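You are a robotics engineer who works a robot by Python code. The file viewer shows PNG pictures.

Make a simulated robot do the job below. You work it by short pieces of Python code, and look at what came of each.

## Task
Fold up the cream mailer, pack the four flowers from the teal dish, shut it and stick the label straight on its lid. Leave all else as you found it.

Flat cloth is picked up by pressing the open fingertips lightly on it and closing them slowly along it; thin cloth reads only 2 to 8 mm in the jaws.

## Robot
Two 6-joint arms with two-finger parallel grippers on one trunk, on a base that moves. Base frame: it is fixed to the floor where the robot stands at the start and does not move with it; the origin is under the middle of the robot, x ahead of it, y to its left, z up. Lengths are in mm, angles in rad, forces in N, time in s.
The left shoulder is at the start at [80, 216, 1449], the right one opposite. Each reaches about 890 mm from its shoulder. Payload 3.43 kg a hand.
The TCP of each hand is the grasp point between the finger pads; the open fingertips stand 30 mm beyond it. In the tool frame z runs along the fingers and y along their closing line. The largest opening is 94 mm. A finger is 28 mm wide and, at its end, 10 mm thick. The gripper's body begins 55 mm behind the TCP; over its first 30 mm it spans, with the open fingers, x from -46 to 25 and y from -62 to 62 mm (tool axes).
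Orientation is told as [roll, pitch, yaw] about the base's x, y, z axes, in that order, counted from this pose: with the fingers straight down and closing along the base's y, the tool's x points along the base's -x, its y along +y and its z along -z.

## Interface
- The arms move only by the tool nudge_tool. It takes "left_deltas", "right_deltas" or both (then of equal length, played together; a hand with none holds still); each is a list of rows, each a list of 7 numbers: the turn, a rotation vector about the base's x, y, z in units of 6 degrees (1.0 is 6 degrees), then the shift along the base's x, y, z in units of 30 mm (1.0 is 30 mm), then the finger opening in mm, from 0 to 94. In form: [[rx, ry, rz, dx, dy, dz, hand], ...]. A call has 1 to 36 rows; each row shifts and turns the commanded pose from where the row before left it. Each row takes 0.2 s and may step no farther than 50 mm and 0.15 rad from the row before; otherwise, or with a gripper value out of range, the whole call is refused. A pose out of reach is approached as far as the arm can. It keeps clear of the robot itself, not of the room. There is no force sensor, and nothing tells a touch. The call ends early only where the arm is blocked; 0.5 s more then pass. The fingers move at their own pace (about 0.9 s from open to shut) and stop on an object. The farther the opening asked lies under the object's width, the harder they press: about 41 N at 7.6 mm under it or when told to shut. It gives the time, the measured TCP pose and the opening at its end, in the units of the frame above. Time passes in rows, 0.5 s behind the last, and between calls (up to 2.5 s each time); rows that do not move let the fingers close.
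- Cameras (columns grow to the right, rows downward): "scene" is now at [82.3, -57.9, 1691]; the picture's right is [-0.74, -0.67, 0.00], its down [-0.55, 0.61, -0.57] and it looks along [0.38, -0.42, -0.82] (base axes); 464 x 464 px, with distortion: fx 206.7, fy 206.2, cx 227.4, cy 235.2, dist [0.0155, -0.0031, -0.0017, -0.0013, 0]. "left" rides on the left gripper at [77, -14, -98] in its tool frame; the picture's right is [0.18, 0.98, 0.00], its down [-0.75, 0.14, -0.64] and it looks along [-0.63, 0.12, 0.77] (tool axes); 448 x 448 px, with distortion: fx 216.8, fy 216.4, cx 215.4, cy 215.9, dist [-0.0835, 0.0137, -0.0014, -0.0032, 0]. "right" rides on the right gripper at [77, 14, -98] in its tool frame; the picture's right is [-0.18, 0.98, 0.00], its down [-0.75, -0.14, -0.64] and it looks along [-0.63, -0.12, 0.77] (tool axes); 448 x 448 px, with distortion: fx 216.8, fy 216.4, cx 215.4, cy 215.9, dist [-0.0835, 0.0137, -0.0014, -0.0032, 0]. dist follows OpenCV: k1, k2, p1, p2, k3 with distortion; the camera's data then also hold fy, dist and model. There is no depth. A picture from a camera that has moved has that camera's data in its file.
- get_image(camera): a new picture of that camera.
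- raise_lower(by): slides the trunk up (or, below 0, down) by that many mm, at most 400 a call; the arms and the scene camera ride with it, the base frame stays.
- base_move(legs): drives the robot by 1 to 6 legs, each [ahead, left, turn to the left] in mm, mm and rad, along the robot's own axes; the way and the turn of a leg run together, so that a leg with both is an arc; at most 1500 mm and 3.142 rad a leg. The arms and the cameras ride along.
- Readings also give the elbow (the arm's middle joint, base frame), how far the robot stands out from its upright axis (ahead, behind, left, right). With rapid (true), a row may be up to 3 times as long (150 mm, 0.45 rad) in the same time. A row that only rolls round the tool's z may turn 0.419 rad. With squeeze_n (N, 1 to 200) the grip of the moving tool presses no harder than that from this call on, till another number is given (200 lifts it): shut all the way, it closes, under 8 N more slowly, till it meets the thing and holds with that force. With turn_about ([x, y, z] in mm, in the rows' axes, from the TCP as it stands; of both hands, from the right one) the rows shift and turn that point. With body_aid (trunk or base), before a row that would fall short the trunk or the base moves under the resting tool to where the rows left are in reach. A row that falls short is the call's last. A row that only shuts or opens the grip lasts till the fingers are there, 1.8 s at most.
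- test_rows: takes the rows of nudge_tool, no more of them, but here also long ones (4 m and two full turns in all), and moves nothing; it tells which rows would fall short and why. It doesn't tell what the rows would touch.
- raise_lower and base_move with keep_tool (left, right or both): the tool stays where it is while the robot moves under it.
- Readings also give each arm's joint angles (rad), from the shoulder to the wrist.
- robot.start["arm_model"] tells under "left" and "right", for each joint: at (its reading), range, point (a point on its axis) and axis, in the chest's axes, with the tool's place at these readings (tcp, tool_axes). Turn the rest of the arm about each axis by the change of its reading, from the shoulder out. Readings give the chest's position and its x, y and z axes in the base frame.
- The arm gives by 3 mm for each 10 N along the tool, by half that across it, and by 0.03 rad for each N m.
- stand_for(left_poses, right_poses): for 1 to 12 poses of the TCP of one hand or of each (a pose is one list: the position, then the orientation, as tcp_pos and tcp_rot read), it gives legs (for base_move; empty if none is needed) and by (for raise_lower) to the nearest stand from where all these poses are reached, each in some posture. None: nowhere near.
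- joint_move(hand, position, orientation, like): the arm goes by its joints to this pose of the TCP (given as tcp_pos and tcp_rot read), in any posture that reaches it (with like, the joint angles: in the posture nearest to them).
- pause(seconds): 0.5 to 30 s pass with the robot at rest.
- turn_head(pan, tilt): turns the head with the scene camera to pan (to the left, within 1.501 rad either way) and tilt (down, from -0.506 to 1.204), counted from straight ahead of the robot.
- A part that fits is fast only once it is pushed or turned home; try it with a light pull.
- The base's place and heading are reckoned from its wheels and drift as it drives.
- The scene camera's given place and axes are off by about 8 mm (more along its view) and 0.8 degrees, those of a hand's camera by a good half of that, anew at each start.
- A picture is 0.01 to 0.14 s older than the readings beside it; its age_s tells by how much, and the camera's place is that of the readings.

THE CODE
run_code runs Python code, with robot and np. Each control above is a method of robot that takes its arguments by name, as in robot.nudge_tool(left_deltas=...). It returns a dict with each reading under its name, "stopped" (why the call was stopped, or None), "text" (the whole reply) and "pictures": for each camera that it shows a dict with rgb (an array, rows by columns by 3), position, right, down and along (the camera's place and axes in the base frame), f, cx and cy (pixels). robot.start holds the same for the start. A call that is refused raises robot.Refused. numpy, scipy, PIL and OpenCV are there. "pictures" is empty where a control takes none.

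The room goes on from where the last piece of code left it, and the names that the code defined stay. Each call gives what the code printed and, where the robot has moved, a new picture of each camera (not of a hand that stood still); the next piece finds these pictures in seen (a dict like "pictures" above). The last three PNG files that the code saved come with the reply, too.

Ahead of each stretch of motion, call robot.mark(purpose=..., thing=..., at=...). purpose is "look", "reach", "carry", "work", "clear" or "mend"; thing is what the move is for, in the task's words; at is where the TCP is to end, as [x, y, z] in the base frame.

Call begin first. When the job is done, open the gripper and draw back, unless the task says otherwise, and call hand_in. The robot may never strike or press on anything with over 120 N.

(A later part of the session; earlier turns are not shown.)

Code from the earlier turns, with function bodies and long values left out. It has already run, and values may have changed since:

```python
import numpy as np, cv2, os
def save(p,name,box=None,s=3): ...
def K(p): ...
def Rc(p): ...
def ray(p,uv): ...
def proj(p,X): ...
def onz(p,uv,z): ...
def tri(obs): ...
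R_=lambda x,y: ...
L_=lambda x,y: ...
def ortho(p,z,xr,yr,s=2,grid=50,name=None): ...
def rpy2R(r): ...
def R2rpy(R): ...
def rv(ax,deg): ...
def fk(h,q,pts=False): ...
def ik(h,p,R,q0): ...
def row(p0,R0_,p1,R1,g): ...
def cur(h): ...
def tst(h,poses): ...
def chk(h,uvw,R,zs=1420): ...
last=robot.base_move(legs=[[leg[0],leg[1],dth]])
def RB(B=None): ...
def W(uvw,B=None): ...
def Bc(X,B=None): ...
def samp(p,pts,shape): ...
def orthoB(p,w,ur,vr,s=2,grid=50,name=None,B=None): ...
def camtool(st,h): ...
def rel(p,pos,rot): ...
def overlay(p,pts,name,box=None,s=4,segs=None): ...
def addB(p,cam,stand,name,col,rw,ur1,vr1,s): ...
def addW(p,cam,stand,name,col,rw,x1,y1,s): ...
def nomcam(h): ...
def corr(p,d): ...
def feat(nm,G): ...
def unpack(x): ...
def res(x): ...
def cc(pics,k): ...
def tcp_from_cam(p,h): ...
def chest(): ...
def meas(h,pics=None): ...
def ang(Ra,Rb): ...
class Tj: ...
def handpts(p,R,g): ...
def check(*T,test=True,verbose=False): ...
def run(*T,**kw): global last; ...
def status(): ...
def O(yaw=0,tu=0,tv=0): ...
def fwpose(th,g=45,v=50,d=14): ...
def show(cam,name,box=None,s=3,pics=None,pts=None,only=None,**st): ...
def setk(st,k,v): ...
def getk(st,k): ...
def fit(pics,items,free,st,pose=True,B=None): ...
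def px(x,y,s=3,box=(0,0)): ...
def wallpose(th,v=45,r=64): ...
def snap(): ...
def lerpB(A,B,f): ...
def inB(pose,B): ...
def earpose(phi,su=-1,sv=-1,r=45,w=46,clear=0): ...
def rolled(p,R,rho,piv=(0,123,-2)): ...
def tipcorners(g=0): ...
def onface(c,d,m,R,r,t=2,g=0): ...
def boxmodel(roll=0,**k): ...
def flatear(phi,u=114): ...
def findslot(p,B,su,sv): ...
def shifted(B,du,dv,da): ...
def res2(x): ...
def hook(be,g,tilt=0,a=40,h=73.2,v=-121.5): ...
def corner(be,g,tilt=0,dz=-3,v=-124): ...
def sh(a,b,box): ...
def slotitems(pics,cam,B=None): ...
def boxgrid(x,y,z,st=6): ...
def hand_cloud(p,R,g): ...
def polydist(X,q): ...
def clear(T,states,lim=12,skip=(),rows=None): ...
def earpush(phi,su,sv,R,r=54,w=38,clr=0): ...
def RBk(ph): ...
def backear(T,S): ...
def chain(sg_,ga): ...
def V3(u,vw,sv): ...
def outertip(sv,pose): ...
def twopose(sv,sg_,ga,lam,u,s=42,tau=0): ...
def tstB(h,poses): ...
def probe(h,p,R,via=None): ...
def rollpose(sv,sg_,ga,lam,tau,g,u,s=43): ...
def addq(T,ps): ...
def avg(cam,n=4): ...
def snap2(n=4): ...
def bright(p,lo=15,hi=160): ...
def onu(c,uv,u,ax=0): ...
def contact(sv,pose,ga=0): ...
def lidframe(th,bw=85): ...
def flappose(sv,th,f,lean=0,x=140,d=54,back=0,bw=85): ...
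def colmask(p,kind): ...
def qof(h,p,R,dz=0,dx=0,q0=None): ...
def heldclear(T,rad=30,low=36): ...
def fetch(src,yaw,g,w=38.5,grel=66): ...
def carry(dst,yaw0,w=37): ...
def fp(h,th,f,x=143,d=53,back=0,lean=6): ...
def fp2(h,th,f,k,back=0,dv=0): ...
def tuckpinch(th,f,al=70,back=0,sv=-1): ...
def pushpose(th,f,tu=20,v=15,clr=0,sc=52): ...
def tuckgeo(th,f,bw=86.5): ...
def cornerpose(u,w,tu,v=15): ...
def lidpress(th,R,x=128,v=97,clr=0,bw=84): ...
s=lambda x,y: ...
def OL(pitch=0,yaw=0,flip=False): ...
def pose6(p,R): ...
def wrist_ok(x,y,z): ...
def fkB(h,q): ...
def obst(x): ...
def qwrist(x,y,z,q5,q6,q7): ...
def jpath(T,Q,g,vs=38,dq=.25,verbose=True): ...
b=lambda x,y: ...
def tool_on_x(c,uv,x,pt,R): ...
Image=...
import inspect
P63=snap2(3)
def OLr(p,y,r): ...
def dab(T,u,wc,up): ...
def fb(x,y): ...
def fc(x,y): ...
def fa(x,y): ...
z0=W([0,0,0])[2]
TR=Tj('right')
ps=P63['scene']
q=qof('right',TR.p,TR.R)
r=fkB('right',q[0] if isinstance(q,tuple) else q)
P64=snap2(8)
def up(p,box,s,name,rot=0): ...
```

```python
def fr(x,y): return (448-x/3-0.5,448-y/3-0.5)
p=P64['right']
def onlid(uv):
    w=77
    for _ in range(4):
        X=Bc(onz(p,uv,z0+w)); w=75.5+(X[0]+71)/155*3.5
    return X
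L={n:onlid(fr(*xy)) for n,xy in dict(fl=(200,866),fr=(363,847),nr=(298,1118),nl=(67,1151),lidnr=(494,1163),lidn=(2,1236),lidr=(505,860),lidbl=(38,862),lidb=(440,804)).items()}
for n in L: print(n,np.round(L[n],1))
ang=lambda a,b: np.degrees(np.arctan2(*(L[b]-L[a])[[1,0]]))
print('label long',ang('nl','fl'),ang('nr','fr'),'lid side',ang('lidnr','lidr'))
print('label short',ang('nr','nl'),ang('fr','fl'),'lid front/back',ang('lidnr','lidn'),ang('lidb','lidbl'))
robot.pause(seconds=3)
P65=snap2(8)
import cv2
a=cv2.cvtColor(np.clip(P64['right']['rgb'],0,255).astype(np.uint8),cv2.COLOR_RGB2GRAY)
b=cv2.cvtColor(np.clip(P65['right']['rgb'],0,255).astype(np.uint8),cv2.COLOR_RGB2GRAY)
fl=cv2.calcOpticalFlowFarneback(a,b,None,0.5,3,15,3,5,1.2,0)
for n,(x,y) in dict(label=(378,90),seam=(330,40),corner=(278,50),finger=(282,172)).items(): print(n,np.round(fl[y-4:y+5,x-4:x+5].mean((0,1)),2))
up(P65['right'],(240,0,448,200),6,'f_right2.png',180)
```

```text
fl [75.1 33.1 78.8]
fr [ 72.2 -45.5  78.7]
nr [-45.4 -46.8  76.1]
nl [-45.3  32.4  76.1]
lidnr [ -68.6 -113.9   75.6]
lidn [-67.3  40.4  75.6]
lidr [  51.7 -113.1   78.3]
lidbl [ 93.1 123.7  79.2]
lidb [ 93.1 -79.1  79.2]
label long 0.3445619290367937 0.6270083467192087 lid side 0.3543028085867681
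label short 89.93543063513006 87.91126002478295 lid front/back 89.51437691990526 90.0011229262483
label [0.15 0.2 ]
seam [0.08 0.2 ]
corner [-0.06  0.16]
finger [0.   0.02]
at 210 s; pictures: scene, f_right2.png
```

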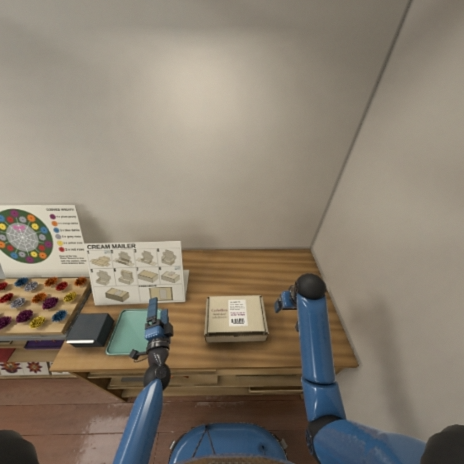

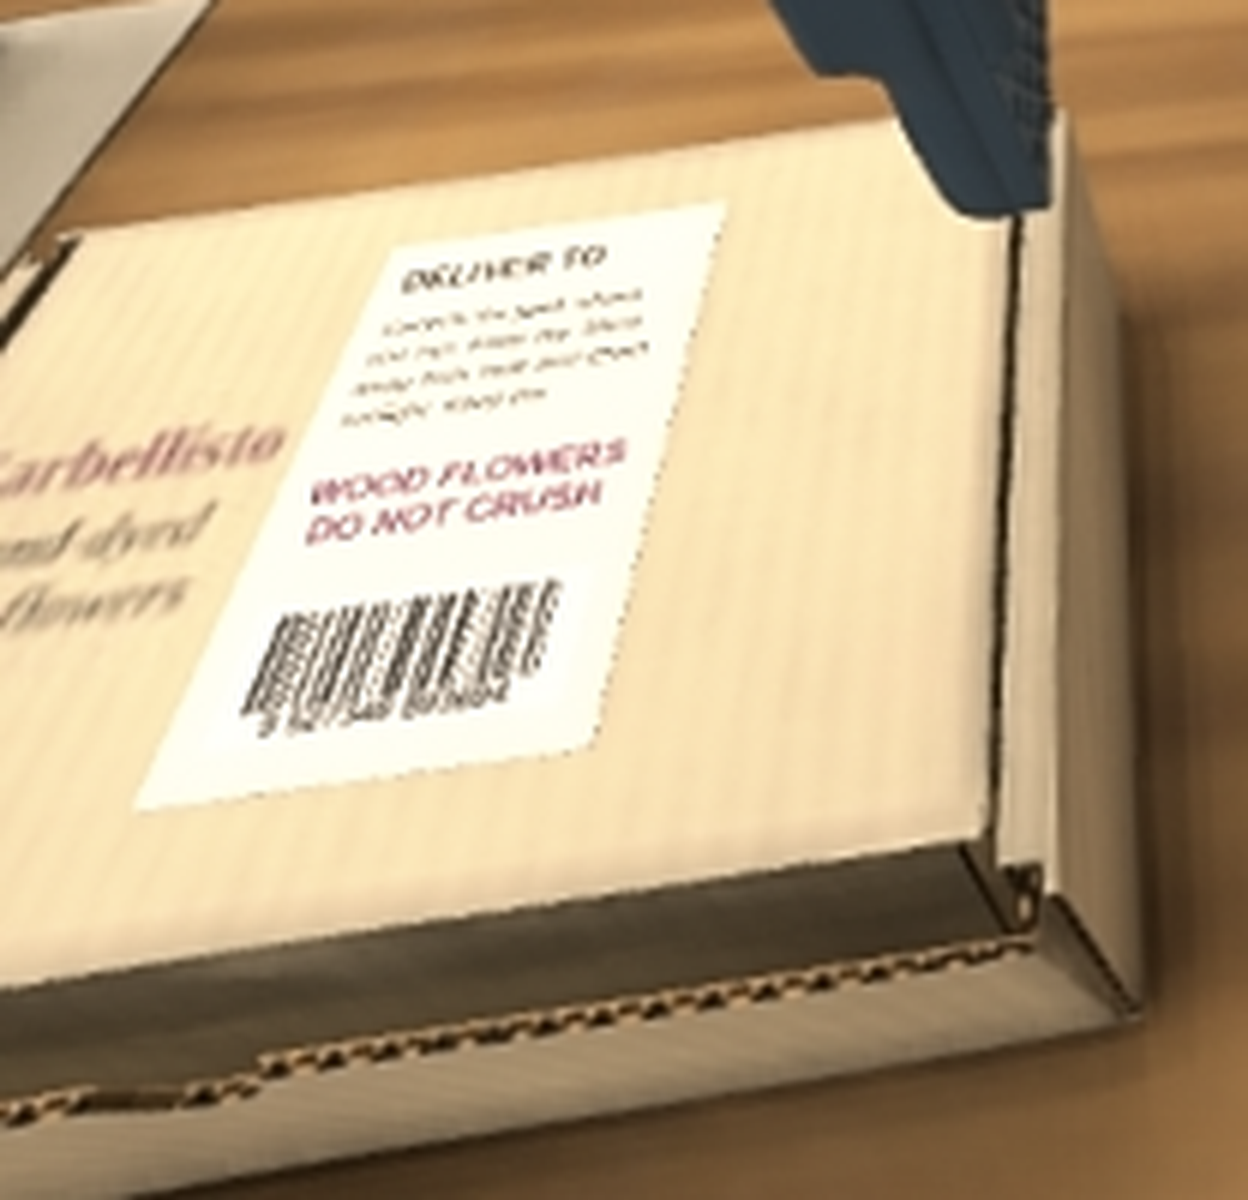

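Request:
hand_in()

```text
Handed in.
```

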